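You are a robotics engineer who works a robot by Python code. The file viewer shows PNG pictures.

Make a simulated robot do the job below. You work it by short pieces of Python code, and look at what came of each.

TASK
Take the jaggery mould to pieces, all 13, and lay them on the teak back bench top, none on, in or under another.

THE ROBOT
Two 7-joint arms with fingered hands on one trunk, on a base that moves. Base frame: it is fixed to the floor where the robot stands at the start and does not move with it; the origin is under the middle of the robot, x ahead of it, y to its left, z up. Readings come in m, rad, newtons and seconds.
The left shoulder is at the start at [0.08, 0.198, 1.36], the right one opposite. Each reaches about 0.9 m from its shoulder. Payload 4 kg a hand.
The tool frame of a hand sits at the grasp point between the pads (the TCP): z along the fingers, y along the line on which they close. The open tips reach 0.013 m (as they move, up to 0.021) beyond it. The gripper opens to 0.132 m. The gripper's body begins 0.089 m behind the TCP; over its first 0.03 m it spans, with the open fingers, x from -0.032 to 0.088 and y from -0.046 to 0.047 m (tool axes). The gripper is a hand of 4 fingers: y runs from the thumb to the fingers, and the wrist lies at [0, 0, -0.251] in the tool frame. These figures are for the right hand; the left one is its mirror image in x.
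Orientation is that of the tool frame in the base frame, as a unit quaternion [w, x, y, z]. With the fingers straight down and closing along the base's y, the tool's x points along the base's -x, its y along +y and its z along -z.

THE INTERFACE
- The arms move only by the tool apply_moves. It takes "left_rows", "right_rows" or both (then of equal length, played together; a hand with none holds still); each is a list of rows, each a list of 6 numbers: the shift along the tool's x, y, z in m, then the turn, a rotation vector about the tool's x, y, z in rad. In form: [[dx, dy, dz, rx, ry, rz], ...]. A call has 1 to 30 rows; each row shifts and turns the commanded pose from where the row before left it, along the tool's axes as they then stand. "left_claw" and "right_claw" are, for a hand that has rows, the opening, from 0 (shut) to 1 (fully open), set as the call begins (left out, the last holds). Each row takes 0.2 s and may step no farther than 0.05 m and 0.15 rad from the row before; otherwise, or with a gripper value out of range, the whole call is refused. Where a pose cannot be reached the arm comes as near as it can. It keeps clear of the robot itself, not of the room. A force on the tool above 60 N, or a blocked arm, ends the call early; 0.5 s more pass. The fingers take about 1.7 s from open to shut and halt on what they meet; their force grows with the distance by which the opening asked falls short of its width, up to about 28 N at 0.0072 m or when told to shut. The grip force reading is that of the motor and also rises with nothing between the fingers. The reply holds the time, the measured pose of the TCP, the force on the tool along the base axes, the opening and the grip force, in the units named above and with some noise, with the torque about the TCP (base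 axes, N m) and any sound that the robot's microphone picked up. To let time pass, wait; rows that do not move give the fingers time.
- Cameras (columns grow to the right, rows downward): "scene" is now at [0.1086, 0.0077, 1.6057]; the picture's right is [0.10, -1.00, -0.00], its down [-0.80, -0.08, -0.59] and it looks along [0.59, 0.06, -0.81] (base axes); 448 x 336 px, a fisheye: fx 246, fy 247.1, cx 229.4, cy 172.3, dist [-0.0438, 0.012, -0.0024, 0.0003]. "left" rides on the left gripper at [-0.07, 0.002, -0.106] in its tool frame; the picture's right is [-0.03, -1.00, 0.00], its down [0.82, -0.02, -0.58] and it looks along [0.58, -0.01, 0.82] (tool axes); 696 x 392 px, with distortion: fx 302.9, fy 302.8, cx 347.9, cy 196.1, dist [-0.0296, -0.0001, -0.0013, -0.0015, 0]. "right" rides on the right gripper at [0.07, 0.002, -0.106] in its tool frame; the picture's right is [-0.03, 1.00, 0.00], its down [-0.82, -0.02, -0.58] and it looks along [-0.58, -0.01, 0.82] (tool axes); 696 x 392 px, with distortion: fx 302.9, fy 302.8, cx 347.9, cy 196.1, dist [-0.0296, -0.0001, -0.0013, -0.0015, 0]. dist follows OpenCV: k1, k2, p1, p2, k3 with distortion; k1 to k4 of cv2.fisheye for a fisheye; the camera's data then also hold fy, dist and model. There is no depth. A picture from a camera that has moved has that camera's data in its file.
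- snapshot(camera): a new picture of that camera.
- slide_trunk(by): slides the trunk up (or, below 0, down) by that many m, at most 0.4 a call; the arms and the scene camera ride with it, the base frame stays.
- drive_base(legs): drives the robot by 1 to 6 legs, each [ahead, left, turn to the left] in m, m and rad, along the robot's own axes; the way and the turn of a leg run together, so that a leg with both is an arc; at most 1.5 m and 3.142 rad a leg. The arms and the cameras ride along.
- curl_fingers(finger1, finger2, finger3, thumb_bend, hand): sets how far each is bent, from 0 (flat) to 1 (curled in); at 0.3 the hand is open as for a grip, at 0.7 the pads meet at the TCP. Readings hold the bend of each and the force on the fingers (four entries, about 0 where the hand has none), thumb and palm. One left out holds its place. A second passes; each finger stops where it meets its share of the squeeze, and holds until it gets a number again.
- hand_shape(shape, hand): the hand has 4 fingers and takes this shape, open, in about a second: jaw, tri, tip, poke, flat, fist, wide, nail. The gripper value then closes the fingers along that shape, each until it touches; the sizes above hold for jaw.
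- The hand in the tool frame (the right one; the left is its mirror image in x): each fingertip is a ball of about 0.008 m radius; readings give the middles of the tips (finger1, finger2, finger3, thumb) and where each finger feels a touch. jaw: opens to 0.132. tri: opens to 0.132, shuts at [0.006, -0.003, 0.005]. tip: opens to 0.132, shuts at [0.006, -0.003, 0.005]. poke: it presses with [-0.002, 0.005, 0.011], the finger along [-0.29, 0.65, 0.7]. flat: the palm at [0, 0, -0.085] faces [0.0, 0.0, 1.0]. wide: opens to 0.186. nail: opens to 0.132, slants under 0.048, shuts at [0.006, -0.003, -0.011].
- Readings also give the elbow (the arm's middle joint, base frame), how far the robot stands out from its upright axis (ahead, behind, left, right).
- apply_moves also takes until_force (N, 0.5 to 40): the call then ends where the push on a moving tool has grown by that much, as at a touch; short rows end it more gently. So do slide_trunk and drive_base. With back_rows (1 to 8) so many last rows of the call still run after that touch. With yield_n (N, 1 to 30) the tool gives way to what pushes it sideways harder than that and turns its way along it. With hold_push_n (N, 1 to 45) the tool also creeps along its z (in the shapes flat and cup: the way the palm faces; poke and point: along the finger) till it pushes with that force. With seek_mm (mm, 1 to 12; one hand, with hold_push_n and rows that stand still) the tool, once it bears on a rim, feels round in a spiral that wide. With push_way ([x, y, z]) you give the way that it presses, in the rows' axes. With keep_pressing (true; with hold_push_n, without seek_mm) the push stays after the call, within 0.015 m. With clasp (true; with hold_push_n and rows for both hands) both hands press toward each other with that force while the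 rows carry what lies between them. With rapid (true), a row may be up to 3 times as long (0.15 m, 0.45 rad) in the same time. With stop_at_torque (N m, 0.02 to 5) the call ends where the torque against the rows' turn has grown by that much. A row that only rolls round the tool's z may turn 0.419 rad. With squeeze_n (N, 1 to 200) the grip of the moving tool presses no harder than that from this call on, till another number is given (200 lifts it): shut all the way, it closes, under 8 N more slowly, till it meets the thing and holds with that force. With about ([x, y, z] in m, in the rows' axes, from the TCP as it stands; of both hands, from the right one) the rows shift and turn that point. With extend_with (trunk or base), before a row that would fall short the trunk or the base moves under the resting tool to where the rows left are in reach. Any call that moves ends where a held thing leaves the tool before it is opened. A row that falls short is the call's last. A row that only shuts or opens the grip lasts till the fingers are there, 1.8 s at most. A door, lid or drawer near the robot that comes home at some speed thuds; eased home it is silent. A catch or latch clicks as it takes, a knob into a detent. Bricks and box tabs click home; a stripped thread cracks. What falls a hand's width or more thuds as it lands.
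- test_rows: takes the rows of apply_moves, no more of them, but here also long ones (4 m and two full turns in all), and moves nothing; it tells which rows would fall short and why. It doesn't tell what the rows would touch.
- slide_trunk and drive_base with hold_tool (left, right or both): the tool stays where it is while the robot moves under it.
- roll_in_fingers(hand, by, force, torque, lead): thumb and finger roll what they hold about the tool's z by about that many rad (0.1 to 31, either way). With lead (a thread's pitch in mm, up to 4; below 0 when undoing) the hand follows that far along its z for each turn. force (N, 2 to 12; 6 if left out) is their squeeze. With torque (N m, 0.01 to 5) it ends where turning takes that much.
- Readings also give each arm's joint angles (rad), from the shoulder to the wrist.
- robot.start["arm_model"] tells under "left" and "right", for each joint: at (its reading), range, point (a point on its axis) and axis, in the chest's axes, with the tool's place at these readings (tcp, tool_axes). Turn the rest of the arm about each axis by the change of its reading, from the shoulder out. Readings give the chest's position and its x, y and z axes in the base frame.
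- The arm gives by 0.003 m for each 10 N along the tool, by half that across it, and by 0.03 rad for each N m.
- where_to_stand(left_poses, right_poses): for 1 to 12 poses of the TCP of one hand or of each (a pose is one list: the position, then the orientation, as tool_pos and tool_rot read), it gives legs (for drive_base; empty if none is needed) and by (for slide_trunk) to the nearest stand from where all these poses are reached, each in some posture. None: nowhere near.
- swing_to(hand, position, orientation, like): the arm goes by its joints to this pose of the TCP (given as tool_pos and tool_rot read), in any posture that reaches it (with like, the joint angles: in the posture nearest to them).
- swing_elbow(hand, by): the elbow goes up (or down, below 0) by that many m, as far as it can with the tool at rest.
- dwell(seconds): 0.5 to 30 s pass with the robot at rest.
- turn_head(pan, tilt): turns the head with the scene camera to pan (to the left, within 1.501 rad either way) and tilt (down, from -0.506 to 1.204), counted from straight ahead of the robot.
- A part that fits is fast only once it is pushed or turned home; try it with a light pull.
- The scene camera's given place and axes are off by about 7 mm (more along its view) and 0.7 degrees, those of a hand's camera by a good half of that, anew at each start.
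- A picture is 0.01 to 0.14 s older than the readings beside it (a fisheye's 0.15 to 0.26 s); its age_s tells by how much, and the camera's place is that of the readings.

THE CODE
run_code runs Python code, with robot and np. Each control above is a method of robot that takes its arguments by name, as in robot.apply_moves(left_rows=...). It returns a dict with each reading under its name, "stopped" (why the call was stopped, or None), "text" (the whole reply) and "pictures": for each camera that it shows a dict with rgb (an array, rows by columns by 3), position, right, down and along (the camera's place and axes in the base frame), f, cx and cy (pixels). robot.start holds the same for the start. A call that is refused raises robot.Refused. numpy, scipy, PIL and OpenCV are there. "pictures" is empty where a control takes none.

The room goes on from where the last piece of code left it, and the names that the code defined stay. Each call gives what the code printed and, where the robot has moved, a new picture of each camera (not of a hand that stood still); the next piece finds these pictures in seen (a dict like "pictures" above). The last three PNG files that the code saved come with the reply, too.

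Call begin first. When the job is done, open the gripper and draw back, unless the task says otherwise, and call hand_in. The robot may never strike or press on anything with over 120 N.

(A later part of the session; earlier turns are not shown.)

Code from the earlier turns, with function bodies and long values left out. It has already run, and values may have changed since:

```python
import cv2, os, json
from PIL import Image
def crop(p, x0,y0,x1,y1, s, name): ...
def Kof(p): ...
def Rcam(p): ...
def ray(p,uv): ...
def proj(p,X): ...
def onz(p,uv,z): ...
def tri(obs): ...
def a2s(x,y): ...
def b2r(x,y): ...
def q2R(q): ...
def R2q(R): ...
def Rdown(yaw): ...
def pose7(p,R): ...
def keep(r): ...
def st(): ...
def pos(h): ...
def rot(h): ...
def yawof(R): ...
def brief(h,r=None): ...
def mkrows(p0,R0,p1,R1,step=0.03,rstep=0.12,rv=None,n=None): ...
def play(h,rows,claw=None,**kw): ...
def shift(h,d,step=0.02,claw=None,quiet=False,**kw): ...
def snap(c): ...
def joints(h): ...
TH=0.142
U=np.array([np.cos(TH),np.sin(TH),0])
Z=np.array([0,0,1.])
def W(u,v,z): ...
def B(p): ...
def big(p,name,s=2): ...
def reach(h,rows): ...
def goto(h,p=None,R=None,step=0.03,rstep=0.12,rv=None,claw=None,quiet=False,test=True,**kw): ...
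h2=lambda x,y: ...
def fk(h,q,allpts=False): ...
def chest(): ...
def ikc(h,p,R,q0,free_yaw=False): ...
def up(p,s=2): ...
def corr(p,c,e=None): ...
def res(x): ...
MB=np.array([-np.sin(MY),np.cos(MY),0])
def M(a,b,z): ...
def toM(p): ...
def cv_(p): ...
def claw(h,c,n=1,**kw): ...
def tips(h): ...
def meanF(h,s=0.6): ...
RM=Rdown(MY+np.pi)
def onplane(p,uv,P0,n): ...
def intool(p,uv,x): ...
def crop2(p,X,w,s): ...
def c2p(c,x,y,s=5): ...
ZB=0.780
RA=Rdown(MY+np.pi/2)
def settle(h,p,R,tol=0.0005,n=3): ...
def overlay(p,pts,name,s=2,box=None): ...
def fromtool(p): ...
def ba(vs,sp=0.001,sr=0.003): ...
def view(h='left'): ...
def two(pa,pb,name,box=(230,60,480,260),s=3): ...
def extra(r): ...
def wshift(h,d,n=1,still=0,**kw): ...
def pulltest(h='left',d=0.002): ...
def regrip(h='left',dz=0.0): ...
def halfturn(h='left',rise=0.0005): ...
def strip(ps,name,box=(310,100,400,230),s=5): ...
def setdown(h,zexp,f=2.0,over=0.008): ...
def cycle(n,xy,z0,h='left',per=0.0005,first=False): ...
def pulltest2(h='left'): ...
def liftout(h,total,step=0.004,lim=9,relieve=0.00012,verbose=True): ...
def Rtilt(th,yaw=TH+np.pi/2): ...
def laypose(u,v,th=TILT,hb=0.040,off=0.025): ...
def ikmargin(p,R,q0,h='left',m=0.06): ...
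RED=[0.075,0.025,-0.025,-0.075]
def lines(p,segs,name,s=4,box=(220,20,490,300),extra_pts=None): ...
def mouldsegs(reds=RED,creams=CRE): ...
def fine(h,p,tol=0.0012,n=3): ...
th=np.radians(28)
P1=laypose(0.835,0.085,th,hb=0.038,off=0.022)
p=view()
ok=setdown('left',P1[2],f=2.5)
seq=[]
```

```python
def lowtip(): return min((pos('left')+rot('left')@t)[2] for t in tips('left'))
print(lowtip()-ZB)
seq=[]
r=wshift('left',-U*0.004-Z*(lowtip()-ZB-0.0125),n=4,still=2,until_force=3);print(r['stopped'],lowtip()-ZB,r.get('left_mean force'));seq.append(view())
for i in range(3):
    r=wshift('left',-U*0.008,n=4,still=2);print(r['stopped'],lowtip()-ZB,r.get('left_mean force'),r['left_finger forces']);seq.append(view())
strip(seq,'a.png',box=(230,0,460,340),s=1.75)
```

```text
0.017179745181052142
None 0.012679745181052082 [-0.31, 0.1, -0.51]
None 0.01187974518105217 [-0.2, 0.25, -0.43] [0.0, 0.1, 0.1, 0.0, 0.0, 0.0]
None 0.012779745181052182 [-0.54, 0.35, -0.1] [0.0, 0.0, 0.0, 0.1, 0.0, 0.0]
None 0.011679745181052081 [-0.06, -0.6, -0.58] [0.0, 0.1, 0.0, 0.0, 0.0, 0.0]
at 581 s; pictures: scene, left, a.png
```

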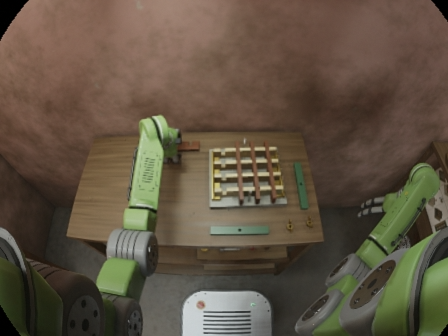

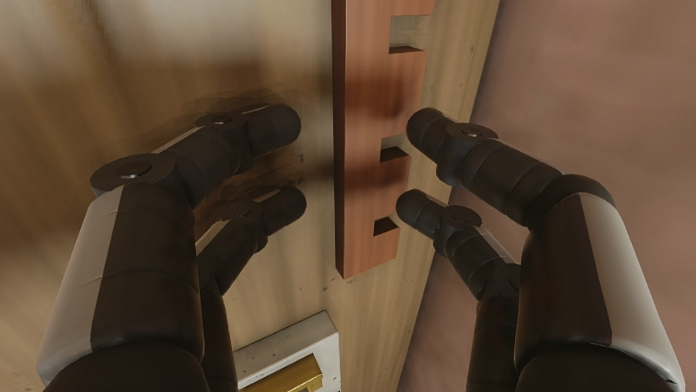

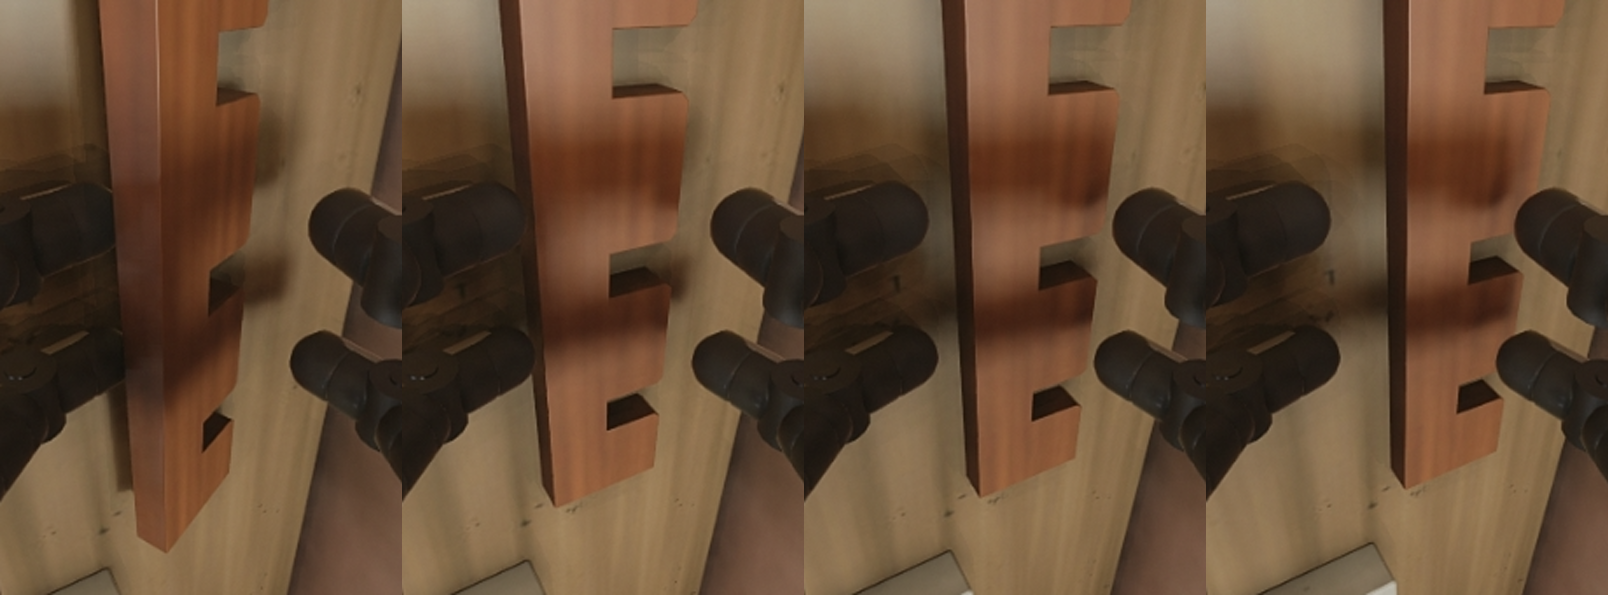

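```python
for uv in [(344,278),(398,257)]: print(B(onz(seq[-1],uv,ZB+0.012)))
def go(p,R,**kw):
    keep(robot.dwell(seconds=0.5));kw.setdefault('quiet',True);return goto('left',p,R,**kw)
def retreat():
    shift('left',[0,0,0.04],step=0.012,quiet=True)
    b=B(pos('left'))
    go(W(min(max(b[0],0.70),0.76),min(b[1],0.2),0.915),Rdown(TH+np.pi/2),step=0.025,rstep=0.1)
def hover(a,b,R,segs):
    go(M(a,b,0.915),R,claw=0.17,rstep=0.14)
    go(M(a,b,0.866),R,step=0.012)
    print(fine('left',M(a,b,0.865)),joints('left'))
    p=view();lines(p,segs,'a.png',s=3);return p
def lines(p,segs,name,s=3,box=(200,20,510,330)):
    im=up(p,s).copy()
    for A,Bq,col in segs:
        X=np.linspace(A,Bq,60);c=(X-p['position'])@Rcam(p);X=X[c[:,2]>0.6*np.linalg.norm(c,axis=1)]
        if len(X)==0: continue
        for uv in proj(p,X): cv2.circle(im,(int((uv[0]+.5)*s),int((uv[1]+.5)*s)),1,col,-1)
    Image.fromarray(im[box[1]*s:box[3]*s,box[0]*s:box[2]*s]).save(name)
retreat()
p=hover(0.024,0.0245,RM,mouldsegs(RED[1:]))
```

```text
[ 0.8245 -0.0254  0.792 ]
[ 0.8666 -0.0267  0.792 ]
[0.0234 0.0235 0.8664] [-0.463  0.503  0.515  0.901  2.178  2.475  1.103]
at 591 s; pictures: scene, left, a.png
```

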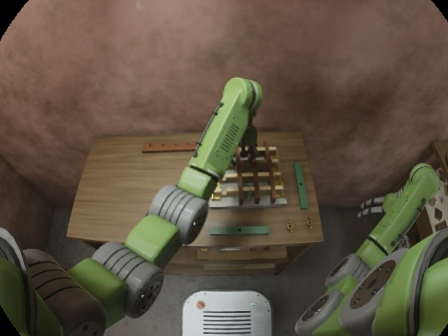

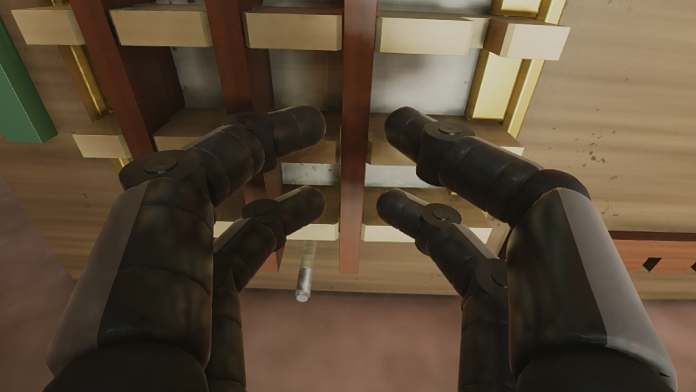

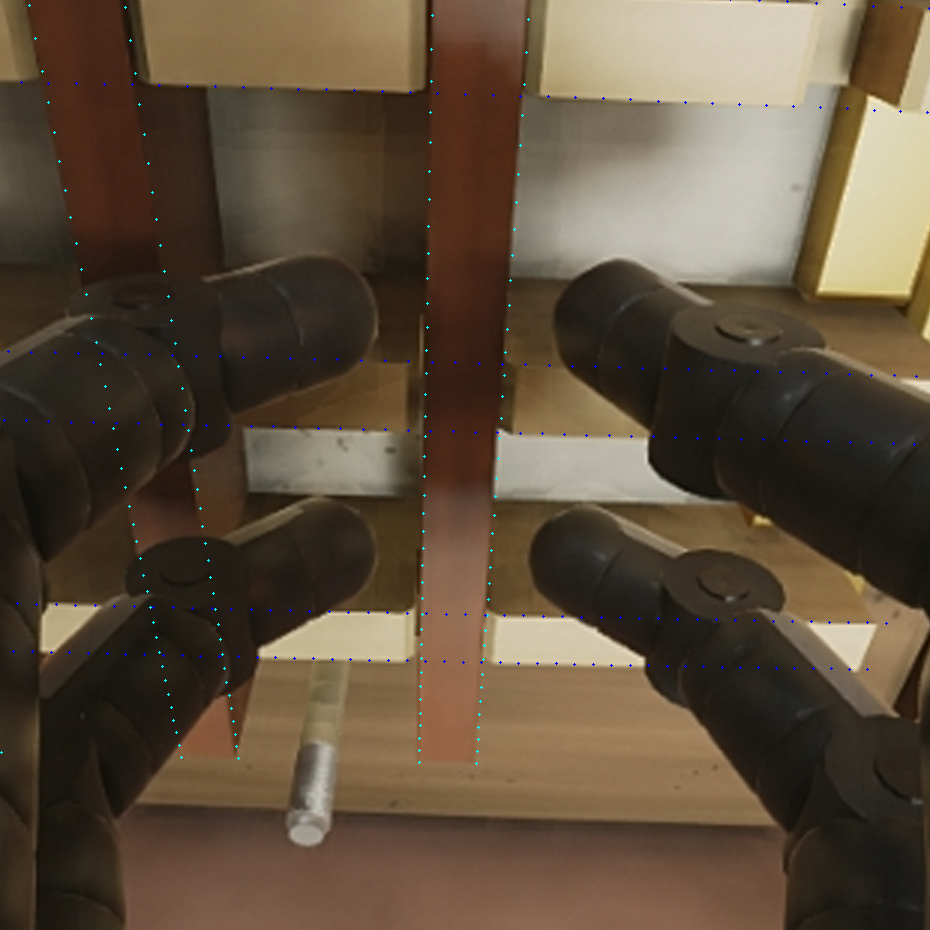

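```python
def pick(zg=0.8395,total=0.05):
    r=shift('left',[0,0,zg-pos('left')[2]],step=0.002,until_force=2.5,quiet=True)
    assert not r['stopped'],('touched',r.get('left_touch'),toM(pos('left')))
    r=claw('left',0.0,n=4,squeeze_n=16);g=toM(pos('left'))
    print('grip',g,r['left_finger_gap'],r['left_finger forces'],r.get('left_touch'),r.get('left_mean force'))
    assert 0.004<r['left_finger_gap']<0.014 and min(np.array(r['left_finger forces'])[[0,1,2,4]])>4
    assert liftout('left',0.012,step=0.004,lim=4)
    assert liftout('left',total-0.012,step=0.006,lim=4,verbose=False)
    shift('left',[0,0,0.922-pos('left')[2]],step=0.012,quiet=True)
    print('weight',meanF('left'),st()['left_finger_gap'])
    return g
def lay(u,v,g,off,th=np.radians(28),zbot=0.8015):
    hb=g[2]-zbot
    P1=laypose(u,v,th,hb=hb,off=off)
    go(W(min(max(B(P1)[0],0.70),0.76),min(B(P1)[1],0.2),0.92),Rdown(TH+np.pi/2),step=0.02,rstep=0.12)
    go(P1+0.06*Z,Rtilt(th),step=0.02,rstep=0.08)
    go(P1+0.012*Z,Rtilt(th),step=0.012)
    ok=setdown('left',P1[2],f=2.5);print(B(pos('left')),B(P1),st()['left_elbow']);assert ok and abs(pos('left')[2]-P1[2])<0.005
    for c in (0.12,0.2,0.3): claw('left',c,n=2)
    r=wshift('left',-U*0.003-Z*(lowtip()-ZB-0.0125),n=4,still=2,until_force=3)
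    r=wshift('left',-U*0.022,n=14,still=2);print(r['stopped'],lowtip()-ZB,r.get('left_mean force'))
    shift('left',[0,0,0.012],step=0.006,quiet=True)
    return view()
g=pick()
```

```text
grip [0.0223 0.0263 0.8391] 0.0073 [14.4, 14.3, 13.0, 0.1, 15.8, 0.0] [[-0.0182, 0.0065, 0.0046], [0.0178, 0.0067, 0.0048], [0.0183, -0.0061, 0.0048], [-0.0191, -0.006, 0.0053]] [-0.17, 0.27, 0.35]
  lift 0.004 [0.0232 0.0258 0.8434] [-0.24 -0.01 -0.51] [-0.01, -0.02, -0.03] 0.0073 16.4 
  lift 0.008 [0.0224 0.0242 0.8476] [-0.2  -0.04 -0.24] [0.02, -0.06, -0.04] 0.0073 15.7 
  lift 0.012 [0.0229 0.0248 0.8508] [-0.25  0.5  -0.87] [0.0, -0.03, -0.08] 0.0073 16.1 
weight (array([-0.7,  0.2, -0.6]), array([ 0.03,  0.  , -0.01])) 0.0072
at 606 s; pictures: scene, left
```

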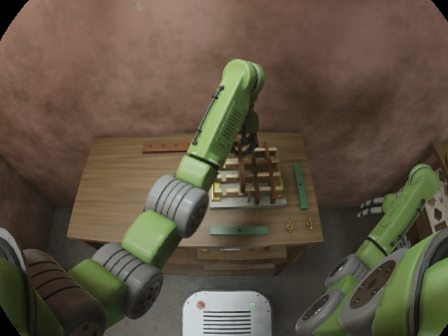

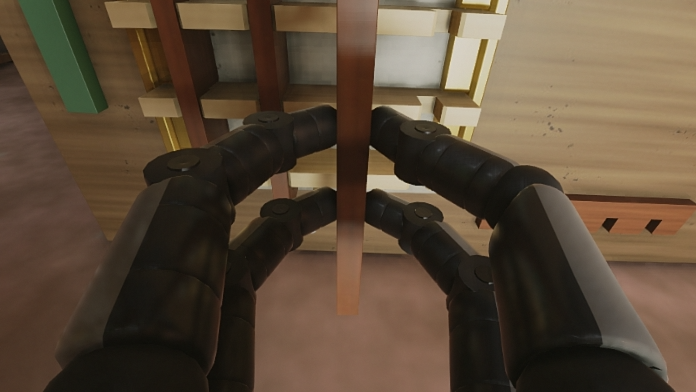

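```python
pz=lay(0.835,0.33,g,off=g[0])
retreat()
p=hover(0.024,-0.025,RM,mouldsegs(RED[2:]))
big(pz,'b.png',1)
```

```text
setdown z 0.8167 F [ 0.3 -0.3 -0.1] [ 0.07  0.02 -0.05] touched
[0.8402 0.3085 0.8167] [0.8446 0.3077 0.816 ] [0.4178, 0.2367, 1.0016]
None 0.01316689271460636 [0.15, 0.0, 0.1]
[ 0.0238 -0.025   0.8662] [-0.538  0.677  0.311  0.908  2.222  2.421  1.216]
at 643 s; pictures: scene, left, a.png, b.png
```

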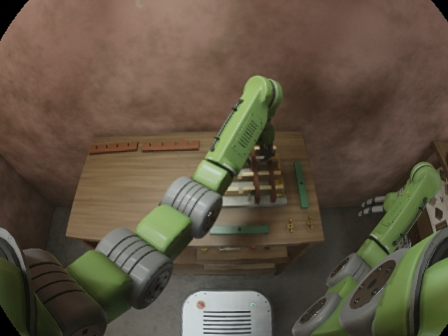

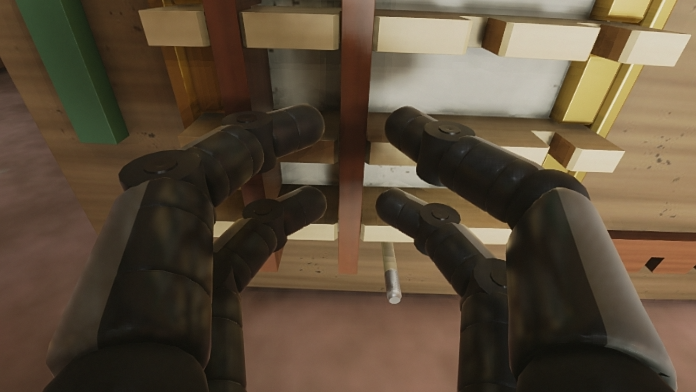

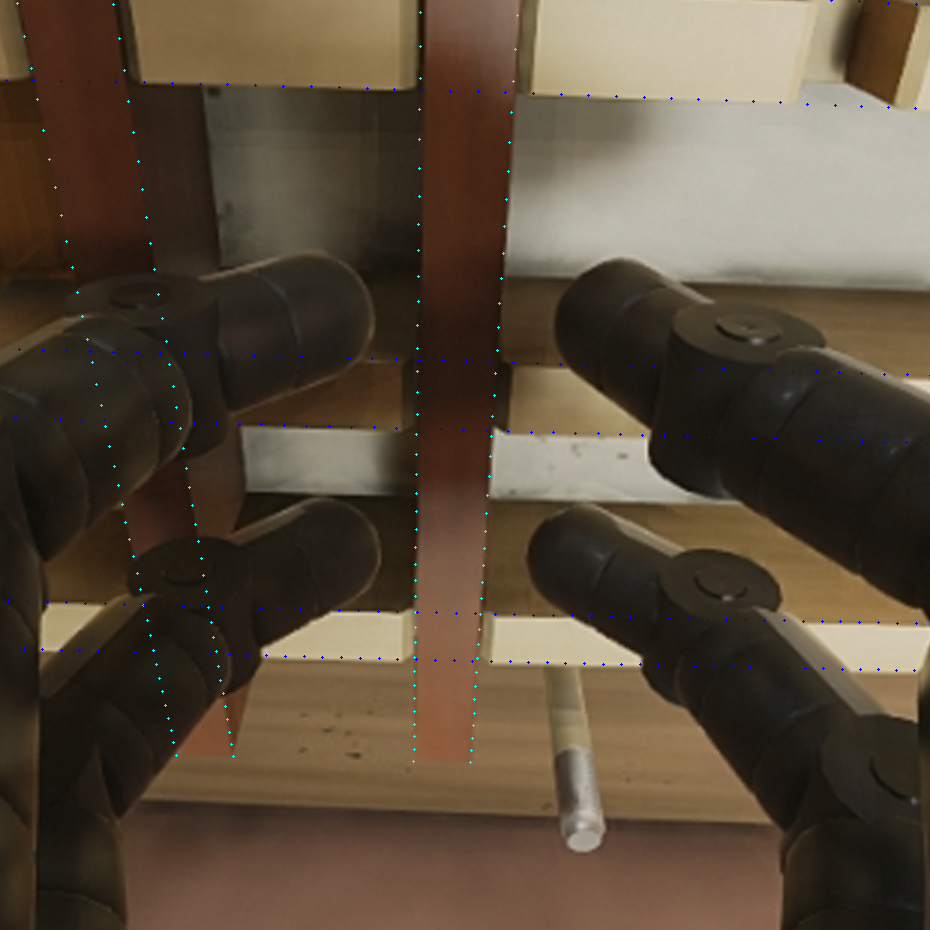

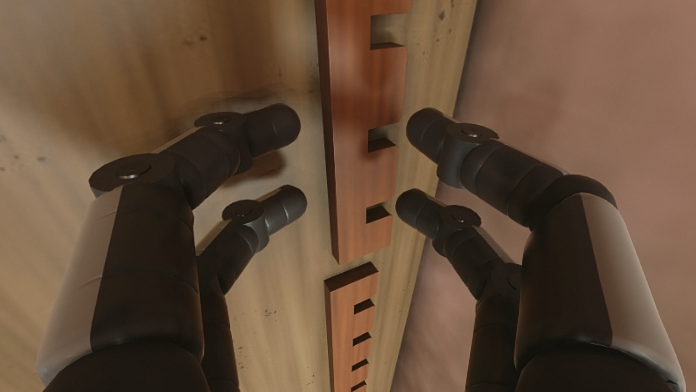

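```python
def lay(u,v,g,off,th=np.radians(28),zbot=0.8015):
    hb=g[2]-zbot
    P1=laypose(u,v,th,hb=hb,off=off)
    shift('left',[0,0,0.932-pos('left')[2]],step=0.012,quiet=True)
    go(W(min(max(B(P1)[0],0.71),0.76),min(B(P1)[1],0.2),0.93),Rdown(TH+np.pi/2),step=0.02,rstep=0.12)
    go(P1+0.06*Z,Rtilt(th),step=0.02,rstep=0.08)
    go(P1+0.012*Z,Rtilt(th),step=0.012)
    ok=setdown('left',P1[2],f=2.5);print(B(pos('left')),B(P1),st()['left_elbow']);assert ok and abs(pos('left')[2]-P1[2])<0.005
    for c in (0.12,0.2,0.3): claw('left',c,n=2)
    r=wshift('left',-U*0.003-Z*(lowtip()-ZB-0.0125),n=4,still=2,until_force=3)
    r=wshift('left',-U*0.022,n=14,still=2);print(r['stopped'],lowtip()-ZB,r.get('left_mean force'))
    shift('left',[0,0,0.012],step=0.006,quiet=True)
    return view()
g=pick()
pz=lay(0.74,0.33,g,off=g[0])
retreat()
p=hover(0.024,-0.075,RM,mouldsegs(RED[3:]))
big(pz,'b.png',1)
```

```text
grip [ 0.0226 -0.0239  0.8393] 0.0058 [14.5, 14.3, 13.4, 0.0, 15.8, 0.0] [[-0.0181, 0.0069, 0.0052], [0.0181, 0.007, 0.0043], [0.0188, -0.0054, 0.005], [-0.0187, -0.0046, 0.0053]] [0.13, 0.01, 0.04]
  lift 0.004 [ 0.0234 -0.0255  0.843 ] [-0.39  0.34 -0.77] [0.01, -0.06, -0.04] 0.0058 15.7 
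  lift 0.008 [ 0.023  -0.0257  0.8473] [-0.52  0.74 -0.93] [-0.01, 0.0, -0.05] 0.0058 16.1 
  lift 0.012 [ 0.0227 -0.024   0.8504] [-0.12  0.6  -0.28] [0.02, -0.03, -0.05] 0.0058 15.7 
weight (array([ 0.2,  0.6, -0.7]), array([ 0.01,  0.  , -0.01])) 0.0059
setdown z 0.8152 F [ 0.  -0.3 -0.2] [ 0.03 -0.02  0.  ] touched
[0.7506 0.3087 0.8152] [0.7496 0.3074 0.8162] [0.3456, 0.2013, 0.9865]
None 0.012048093563412077 [-0.29, 0.36, 0.43]
[ 0.0231 -0.0747  0.8674] [-0.607  0.845  0.22   0.73   2.335  2.25   1.41 ]
at 695 s; pictures: scene, left, a.png, b.png
```

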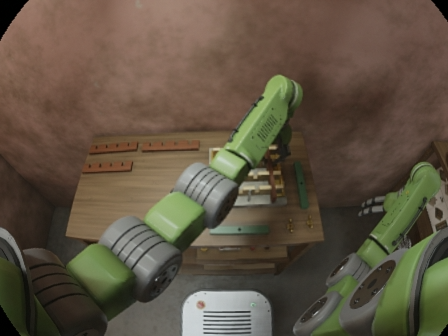

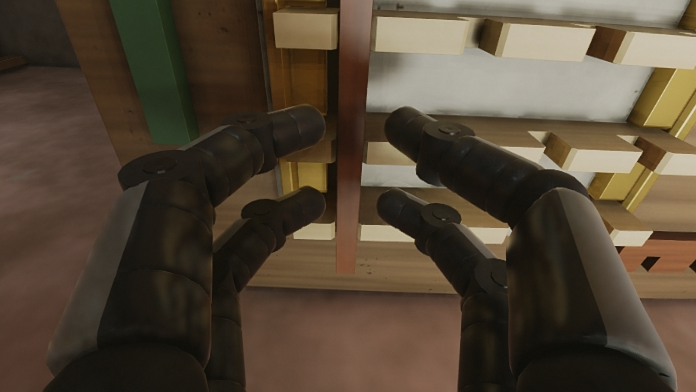

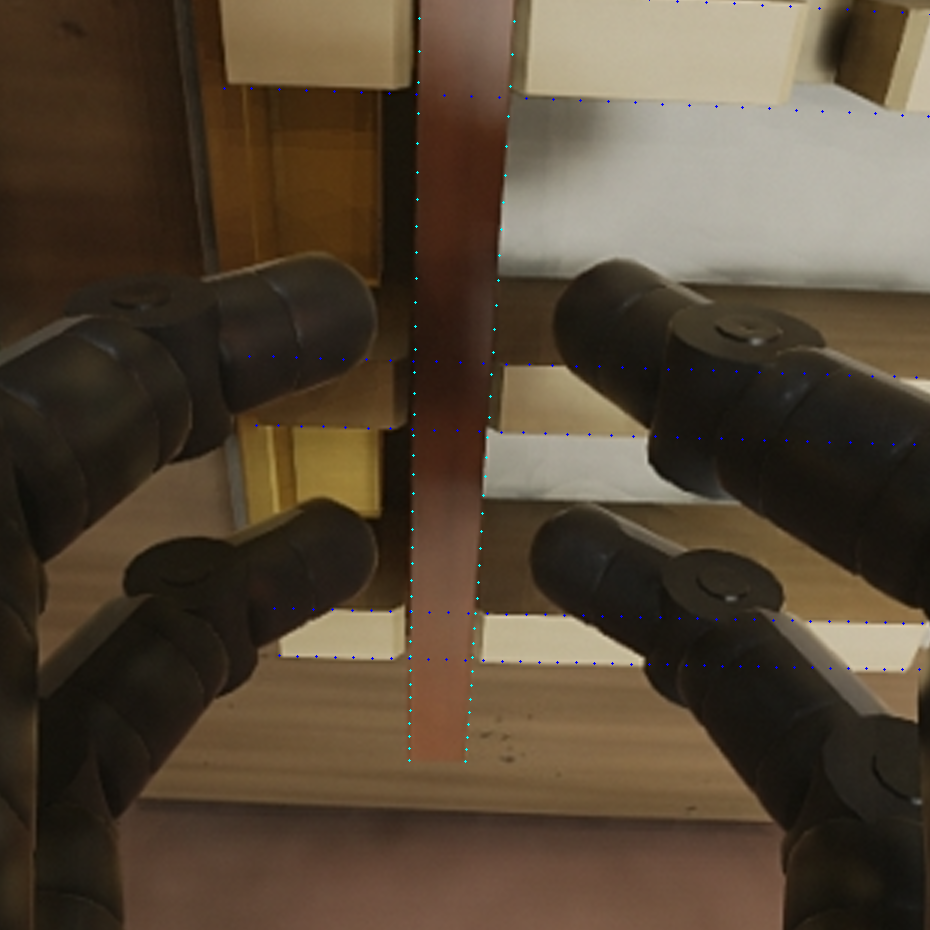

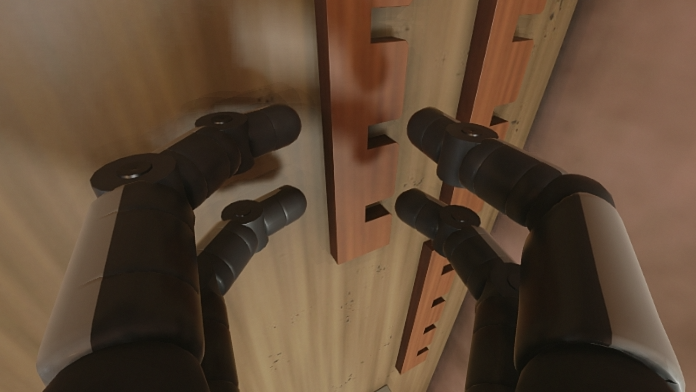

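```python
wshift('left',-MB*0.001,still=2)
g=pick()
pz=lay(0.74,0.085,g,off=g[0])
retreat()
go(M(-0.0,0.10,0.93),RA,claw=0.7)
p=view();lines(p,mouldsegs([]),'a.png',s=3,box=(150,0,560,330))
big(pz,'b.png',1)
```

```text
grip [ 0.0228 -0.074   0.8413] 0.0076 [14.5, 14.4, 14.0, 0.0, 15.1, 0.0] [[-0.0173, 0.0071, 0.0048], [0.0182, 0.0076, 0.0054], [0.0185, -0.0054, 0.0054], [-0.019, -0.005, 0.0053]] [-0.02, -0.08, 0.13]
  lift 0.004 [ 0.022  -0.0742  0.8448] [-0.52 -0.51 -0.28] [0.01, 0.0, 0.01] 0.0076 15.9 
  lift 0.008 [ 0.0235 -0.0743  0.8497] [-1.5   1.88 -1.37] [-0.02, -0.04, -0.04] 0.0076 16.0 
  lift 0.012 [ 0.0226 -0.0748  0.8519] [ 0.04  0.67 -0.76] [0.01, 0.0, -0.03] 0.0076 16.3 
weight (array([0.2, 0.2, 0.3]), array([ 0.  , -0.03,  0.01])) 0.0076
setdown z 0.8172 F [ 0.4 -0.5 -0.2] [ 0.01 -0.02  0.01] touched
[0.7474 0.0622 0.8172] [0.7486 0.0622 0.818 ] [0.3117, 0.1173, 0.986]
None 0.011634468341519377 [0.26, 0.05, 0.08]
at 740 s; pictures: scene, left, a.png, b.png
```

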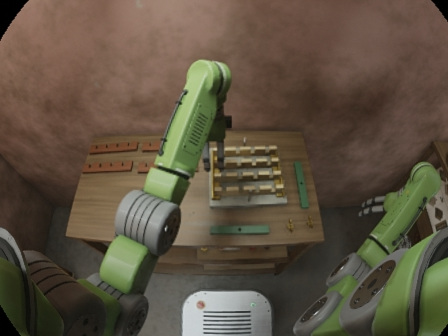

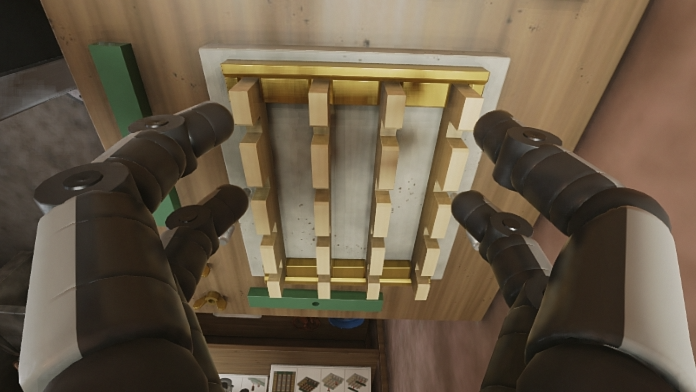

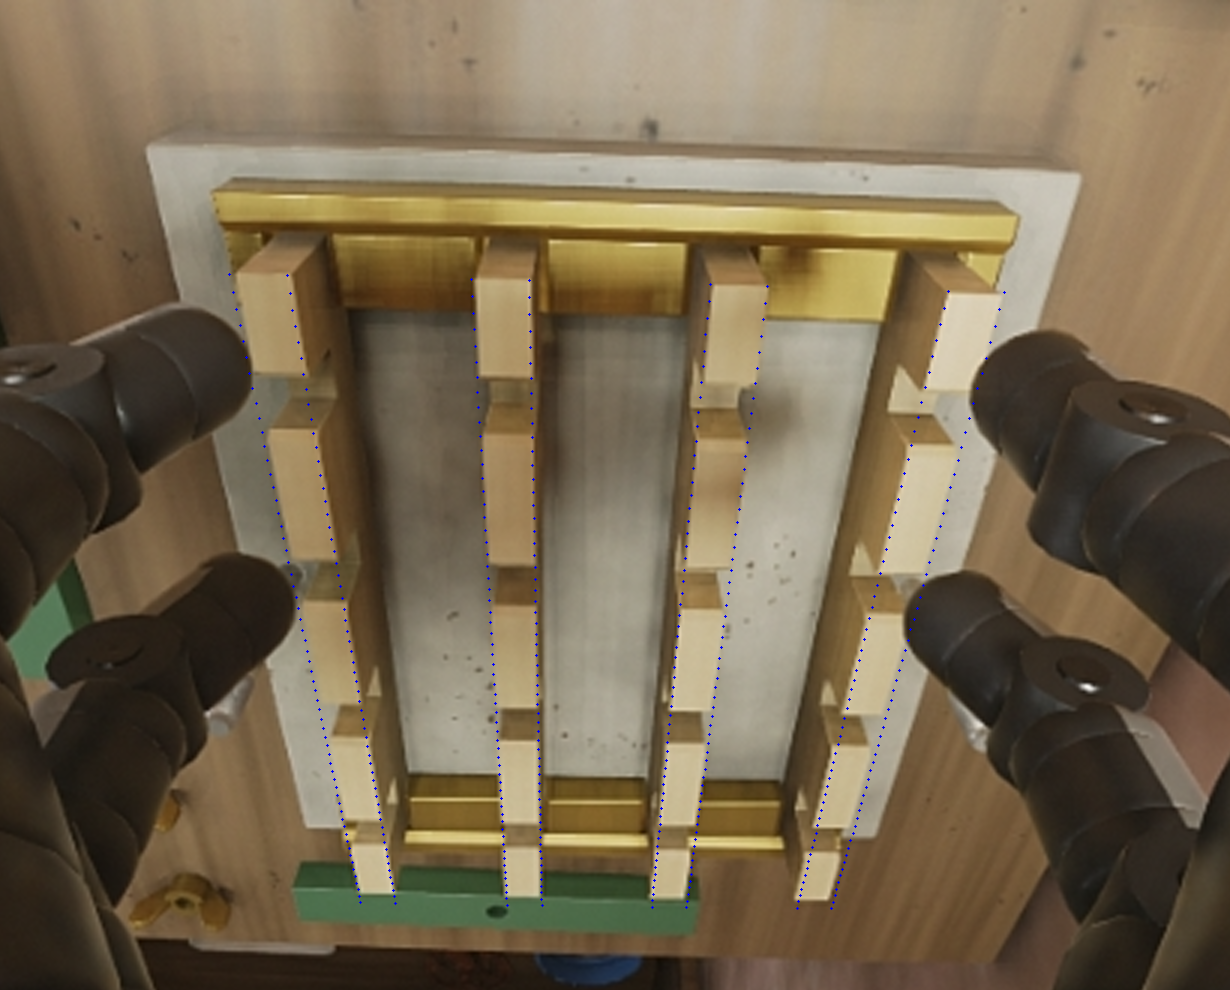

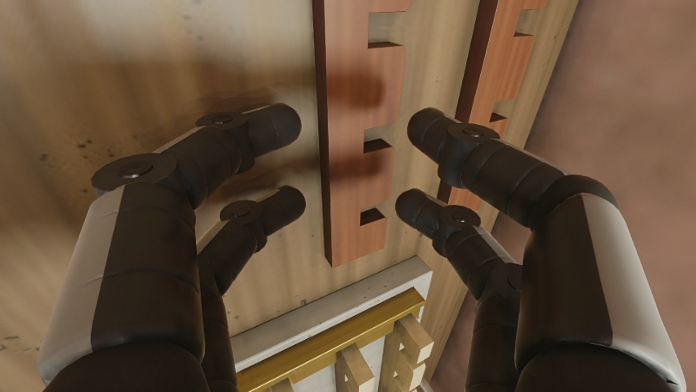

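```python
CRE=[-0.0748,-0.025,0.0248,0.0748]
def hover(a,b,R,segs):
    go(M(a,b,0.92),R,claw=0.17,rstep=0.14)
    go(M(a,b,0.866),R,step=0.012)
    print(fine('left',M(a,b,0.865)),joints('left'))
    p=view();lines(p,segs,'a.png',s=3);return p
def creamsegs(cs):
    S=mouldsegs([],cs)
    for a in cs:
        for b in (-0.075,-0.025,0.025,0.075):
            for d in (-0.0065,0.0065): S.append((M(a-0.006,b+d,0.8438),M(a+0.006,b+d,0.8438),(255,0,255)))
    return S
p=hover(-0.025,-0.025,RA,creamsegs(CRE))
```

```text
[-0.0259 -0.0251  0.8665] [-0.588  0.332  0.887  0.639  2.262  2.36  -0.257]
at 746 s; pictures: scene, left, a.png
```

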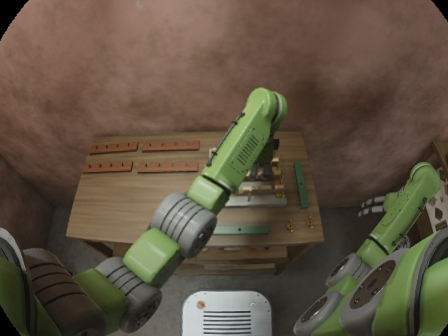

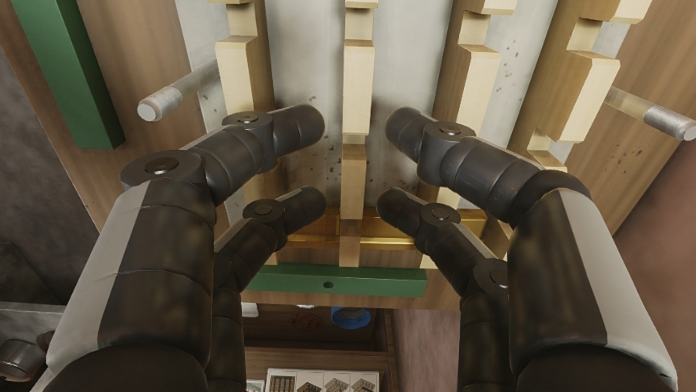

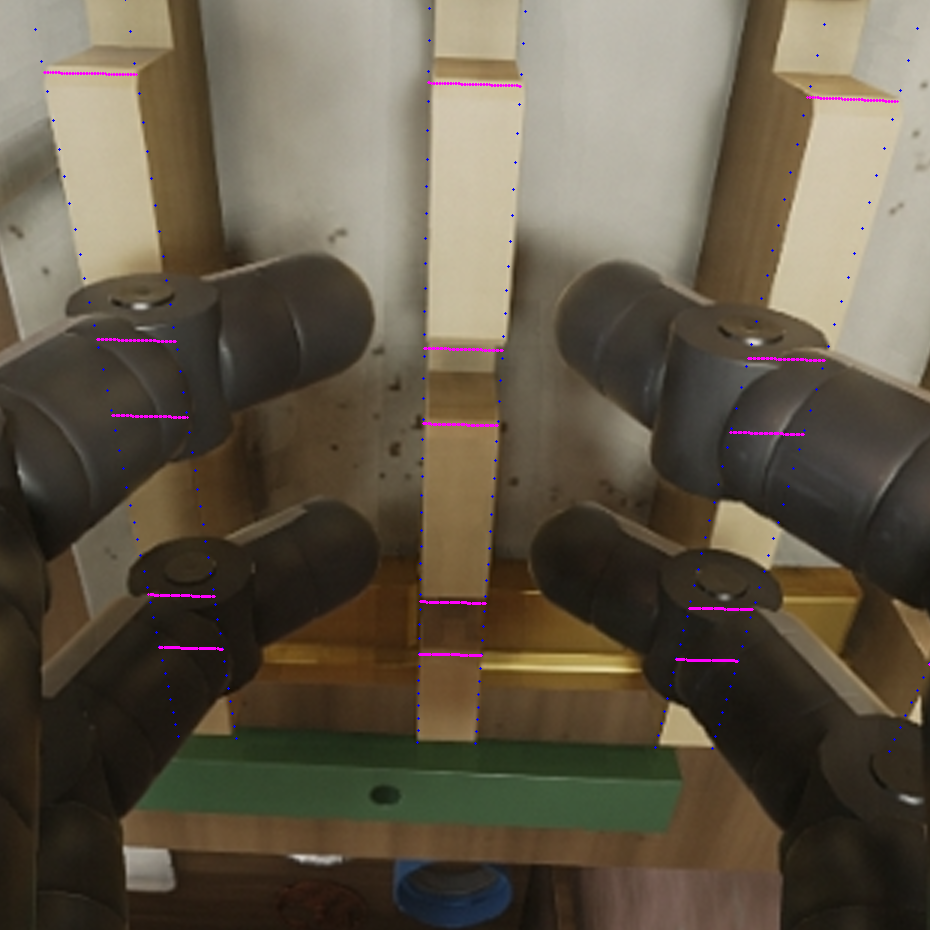

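```python
g=pick(zg=0.839,total=0.03)
```

```text
grip [-0.0255 -0.0244  0.8376] 0.0087 [15.0, 13.1, 14.1, 0.0, 14.2, 0.0] [[-0.0175, 0.0053, 0.0044], [0.0183, 0.0064, 0.0042], [0.0182, -0.0061, 0.0052], [-0.0187, -0.0063, 0.0058]] [0.03, 0.08, 0.42]
  lift 0.004 [-0.026  -0.0242  0.841 ] [ 0.14 -0.06 -1.01] [-0.02, 0.02, 0.03] 0.0087 16.3 
  lift 0.008 [-0.0271 -0.0241  0.8463] [ 0.16  0.69 -1.05] [0.04, -0.02, 0.01] 0.0087 16.2 
  lift 0.012 [-0.0263 -0.0248  0.8496] [-0.1   0.13 -0.76] [-0.01, 0.02, 0.0] 0.009 16.5 
weight (array([ 0.5, -0.5, -0.4]), array([ 0.  ,  0.  , -0.01])) 0.0086
at 759 s; pictures: scene, left
```

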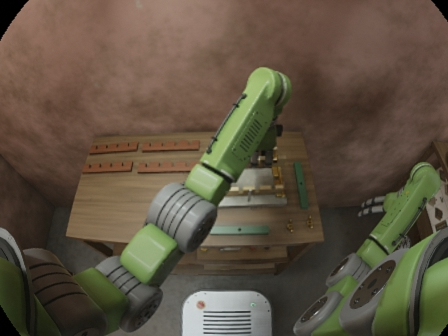

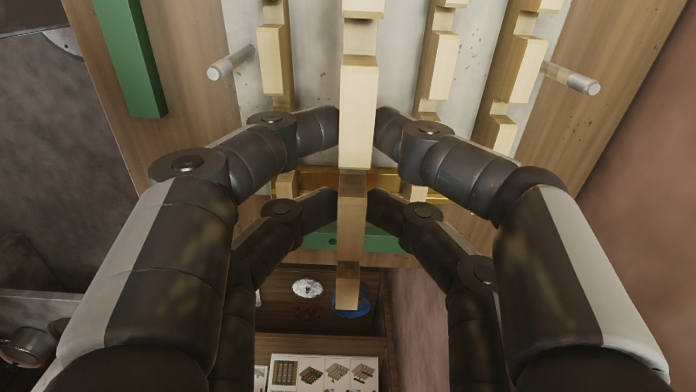

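```python
pz=lay(0.645,0.33,g,off=-g[1])
retreat()
p=hover(0.0248,-0.025,RA,creamsegs([CRE[0],CRE[2],CRE[3]]))
big(pz,'b.png',1)
```

```text
setdown z 0.813 F [ 0.4  0.9 -0.4] [-0.02 -0.01  0.  ] touched
[0.6564 0.3058 0.813 ] [0.6553 0.3056 0.8147] [0.2793, 0.1625, 0.9705]
None 0.013221511524388219 [0.36, -0.2, -0.4]
[ 0.0252 -0.0256  0.8684] [-0.536  0.602  0.586  0.637  2.302  2.304 -0.271]
at 794 s; pictures: scene, left, a.png, b.png
```

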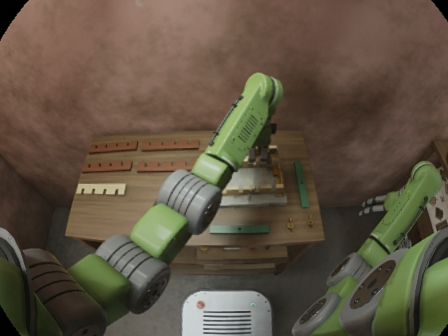

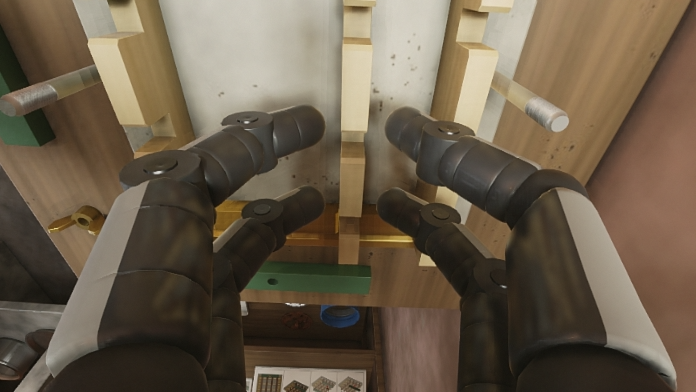

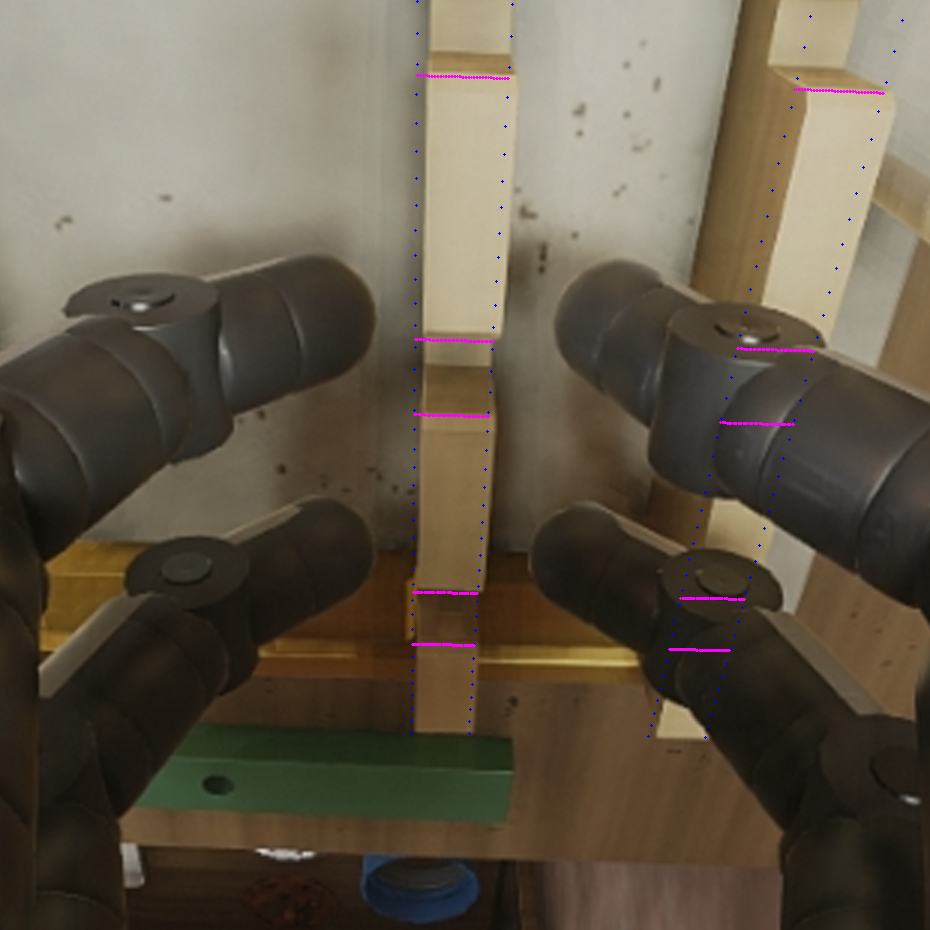

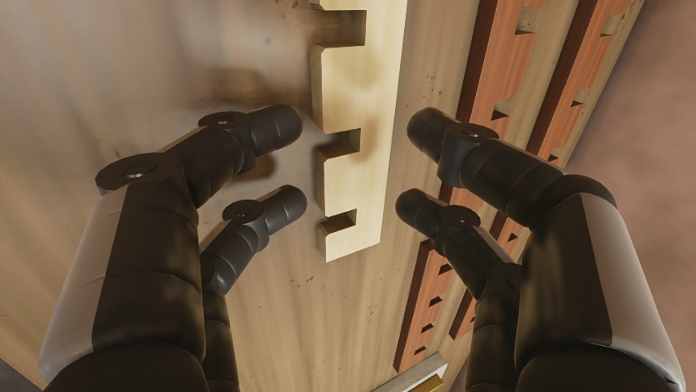

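```python
g=pick(zg=0.839,total=0.03)
pz=lay(0.645,0.08,g,off=-g[1])
retreat()
go(W(0.70,0.36,0.92),Rdown(TH+np.pi),claw=0.9,rstep=0.14)
pe=view();big(pe,'a.png',2)
```

```text
grip [ 0.0249 -0.0243  0.8374] 0.0053 [14.3, 14.9, 13.2, 0.0, 16.3, 0.0] [[-0.0181, 0.0071, 0.0061], [0.0173, 0.0066, 0.0049], [0.0181, -0.0048, 0.0052], [-0.0191, -0.0044, 0.0051]] [0.09, 0.03, 0.27]
  lift 0.004 [ 0.025  -0.0246  0.8409] [ 0.51  2.01 -1.57] [0.03, 0.0, -0.1] 0.0053 16.0 
  lift 0.008 [ 0.0252 -0.0258  0.8457] [ 0.61  0.9  -0.77] [0.01, -0.03, -0.09] 0.0053 16.0 
  lift 0.012 [ 0.0235 -0.0264  0.8484] [-0.44  1.45 -1.08] [0.1, 0.04, 0.01] 0.0053 16.1 
weight (array([ 0.9,  0.3, -0.5]), array([-0.02,  0.01, -0.02])) 0.0055
setdown z 0.8132 F [-0.5  0.   0.2] [ 0.   -0.02 -0.01] touched
[0.6554 0.0564 0.8132] [0.6554 0.0557 0.8145] [0.2235, 0.1101, 0.9677]
None 0.012423868562987717 [-0.7, -0.36, 0.01]
at 837 s; pictures: scene, left, a.png
```

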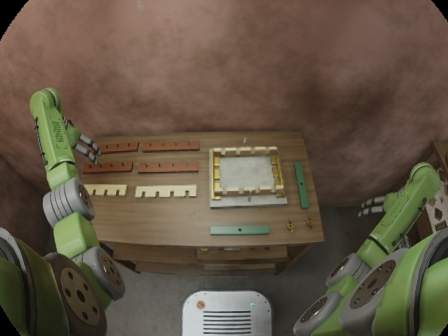

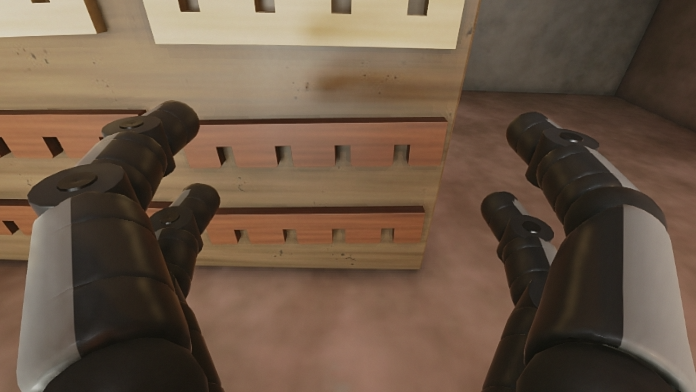

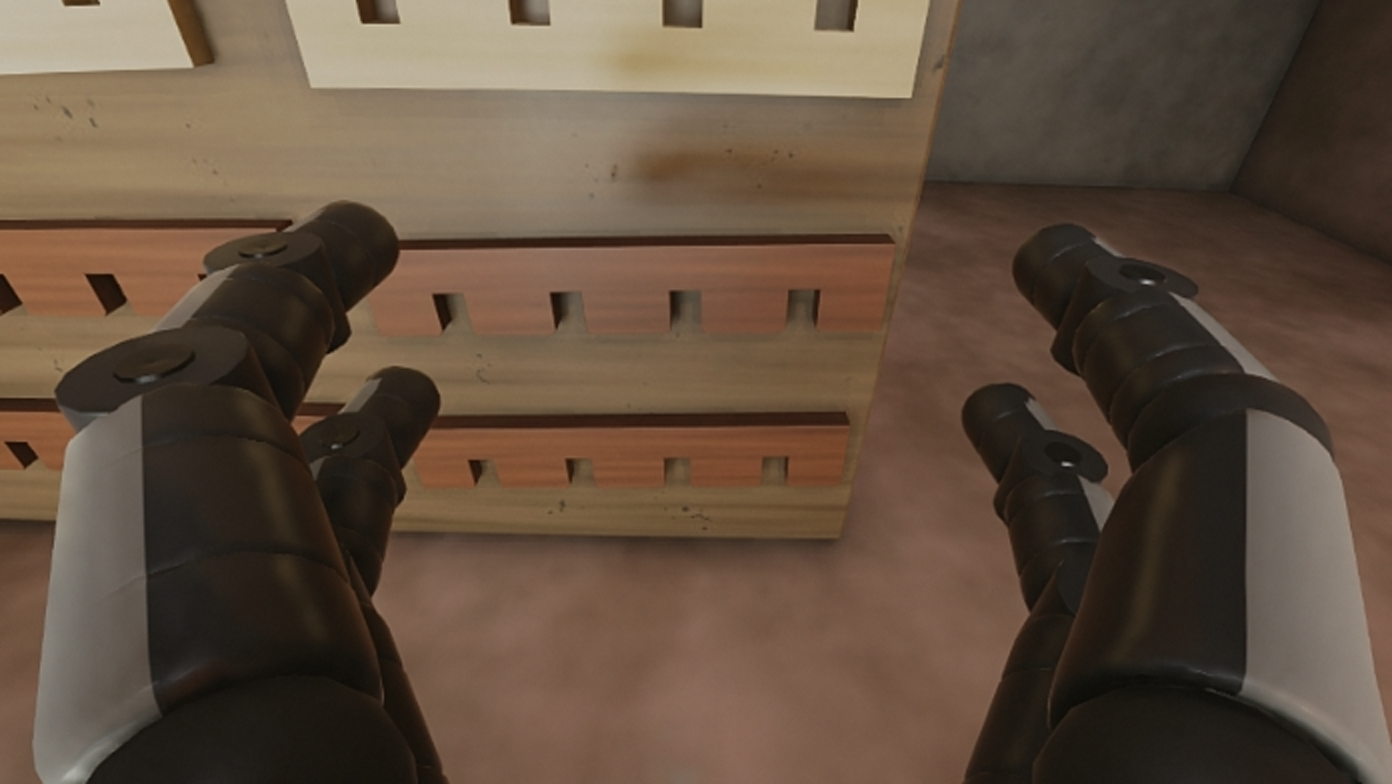

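```python
for nm,uv,z in [('edge',(960,2),ZB),('edge',(840,538),ZB),('cream end',(912,97),ZB+.012),('red end',(895,243),ZB+.012),('red end',(849,425),ZB+.012)]: print(nm,B(onz(pe,h2(*uv),z)))
go(W(0.70,0.10,0.925),RA,claw=0.17,rstep=0.14)
go(M(-0.0748,0,0.92),RA)
go(M(-0.0748,0,0.893),RA,step=0.01);print(fine('left',M(-0.0748,0,0.893)))
r=shift('left',[0,0,0.865-pos('left')[2]],step=0.002,until_force=2.5);print(fine('left',M(-0.0748,0,0.865),tol=0.001))
p=view();lines(p,creamsegs([CRE[0]]),'a.png',s=3)
```

```text
edge [0.6421 0.4511 0.78  ]
edge [0.914  0.4522 0.78  ]
cream end [0.6712 0.437  0.792 ]
red end [0.7253 0.442  0.792 ]
red end [0.8189 0.4389 0.792 ]
[-0.075   0.0016  0.8943]
t=852.6 left pos [ 0.6544 -0.099   0.8613] yaw 1.749 z [-0.001 -0.002 -1.   ] F [-0.9, -0.2, 0.0] T [-0.06, -0.01, 0.04] gap 0.0215 gf 0.0 stop: None
[-0.0753  0.0002  0.8645]
at 857 s; pictures: scene, left, a.png
```

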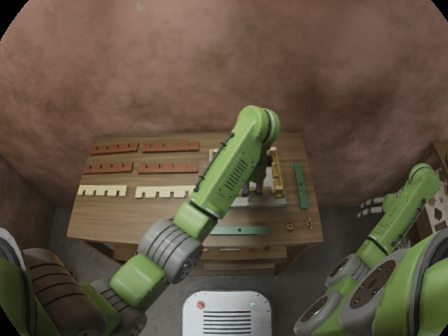

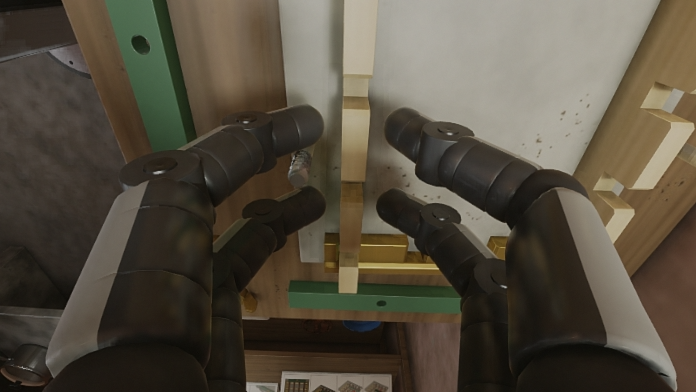

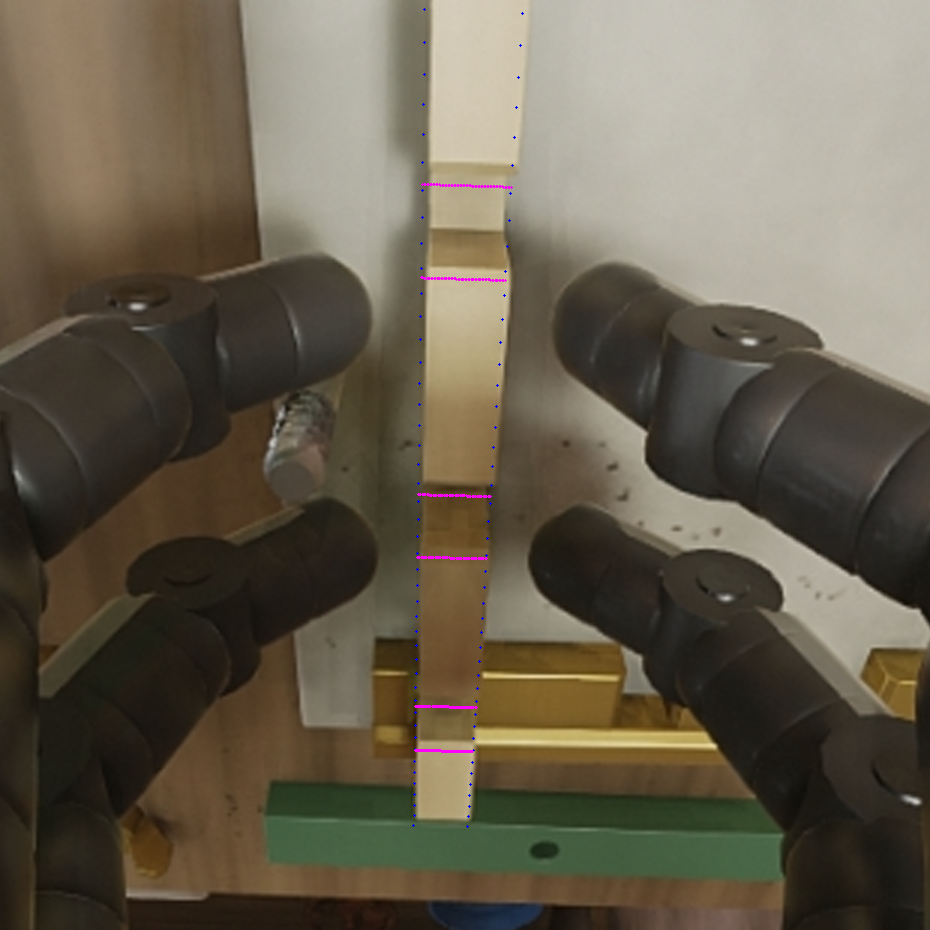

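```python
wshift('left',MB*0.0007,still=2)
r=shift('left',[0,0,0.8385-pos('left')[2]],step=0.002,until_force=2.5)
assert not r['stopped']
r=claw('left',0.0,n=4,squeeze_n=14);g=toM(pos('left'))
print('grip',g,r['left_finger_gap'],r['left_finger forces'],r.get('left_touch'),r.get('left_mean force'),tips('left'))
```

```text
t=860.2 left pos [ 0.652  -0.1004  0.8374] yaw 1.749 z [-0.001 -0.002 -1.   ] F [0.5, 0.3, 0.1] T [0.0, 0.02, -0.01] gap 0.0215 gf 0.0 stop: None
grip [-0.0761  0.0017  0.8387] 0.0057 [11.3, 11.6, 14.7, 0.0, 12.1, 0.0] [[-0.0156, 0.0047, 0.0052], [0.0182, 0.0045, 0.0037], [0.0185, -0.0074, 0.005], [-0.0161, -0.0071, 0.0093]] [0.38, 0.58, 0.13] [[-0.0175  0.0096  0.0041]
 [ 0.0183  0.0098  0.0038]
 [ 0.0182 -0.0124  0.0052]
 [-0.0195 -0.0055  0.0036]]
at 862 s; pictures: scene, left
```

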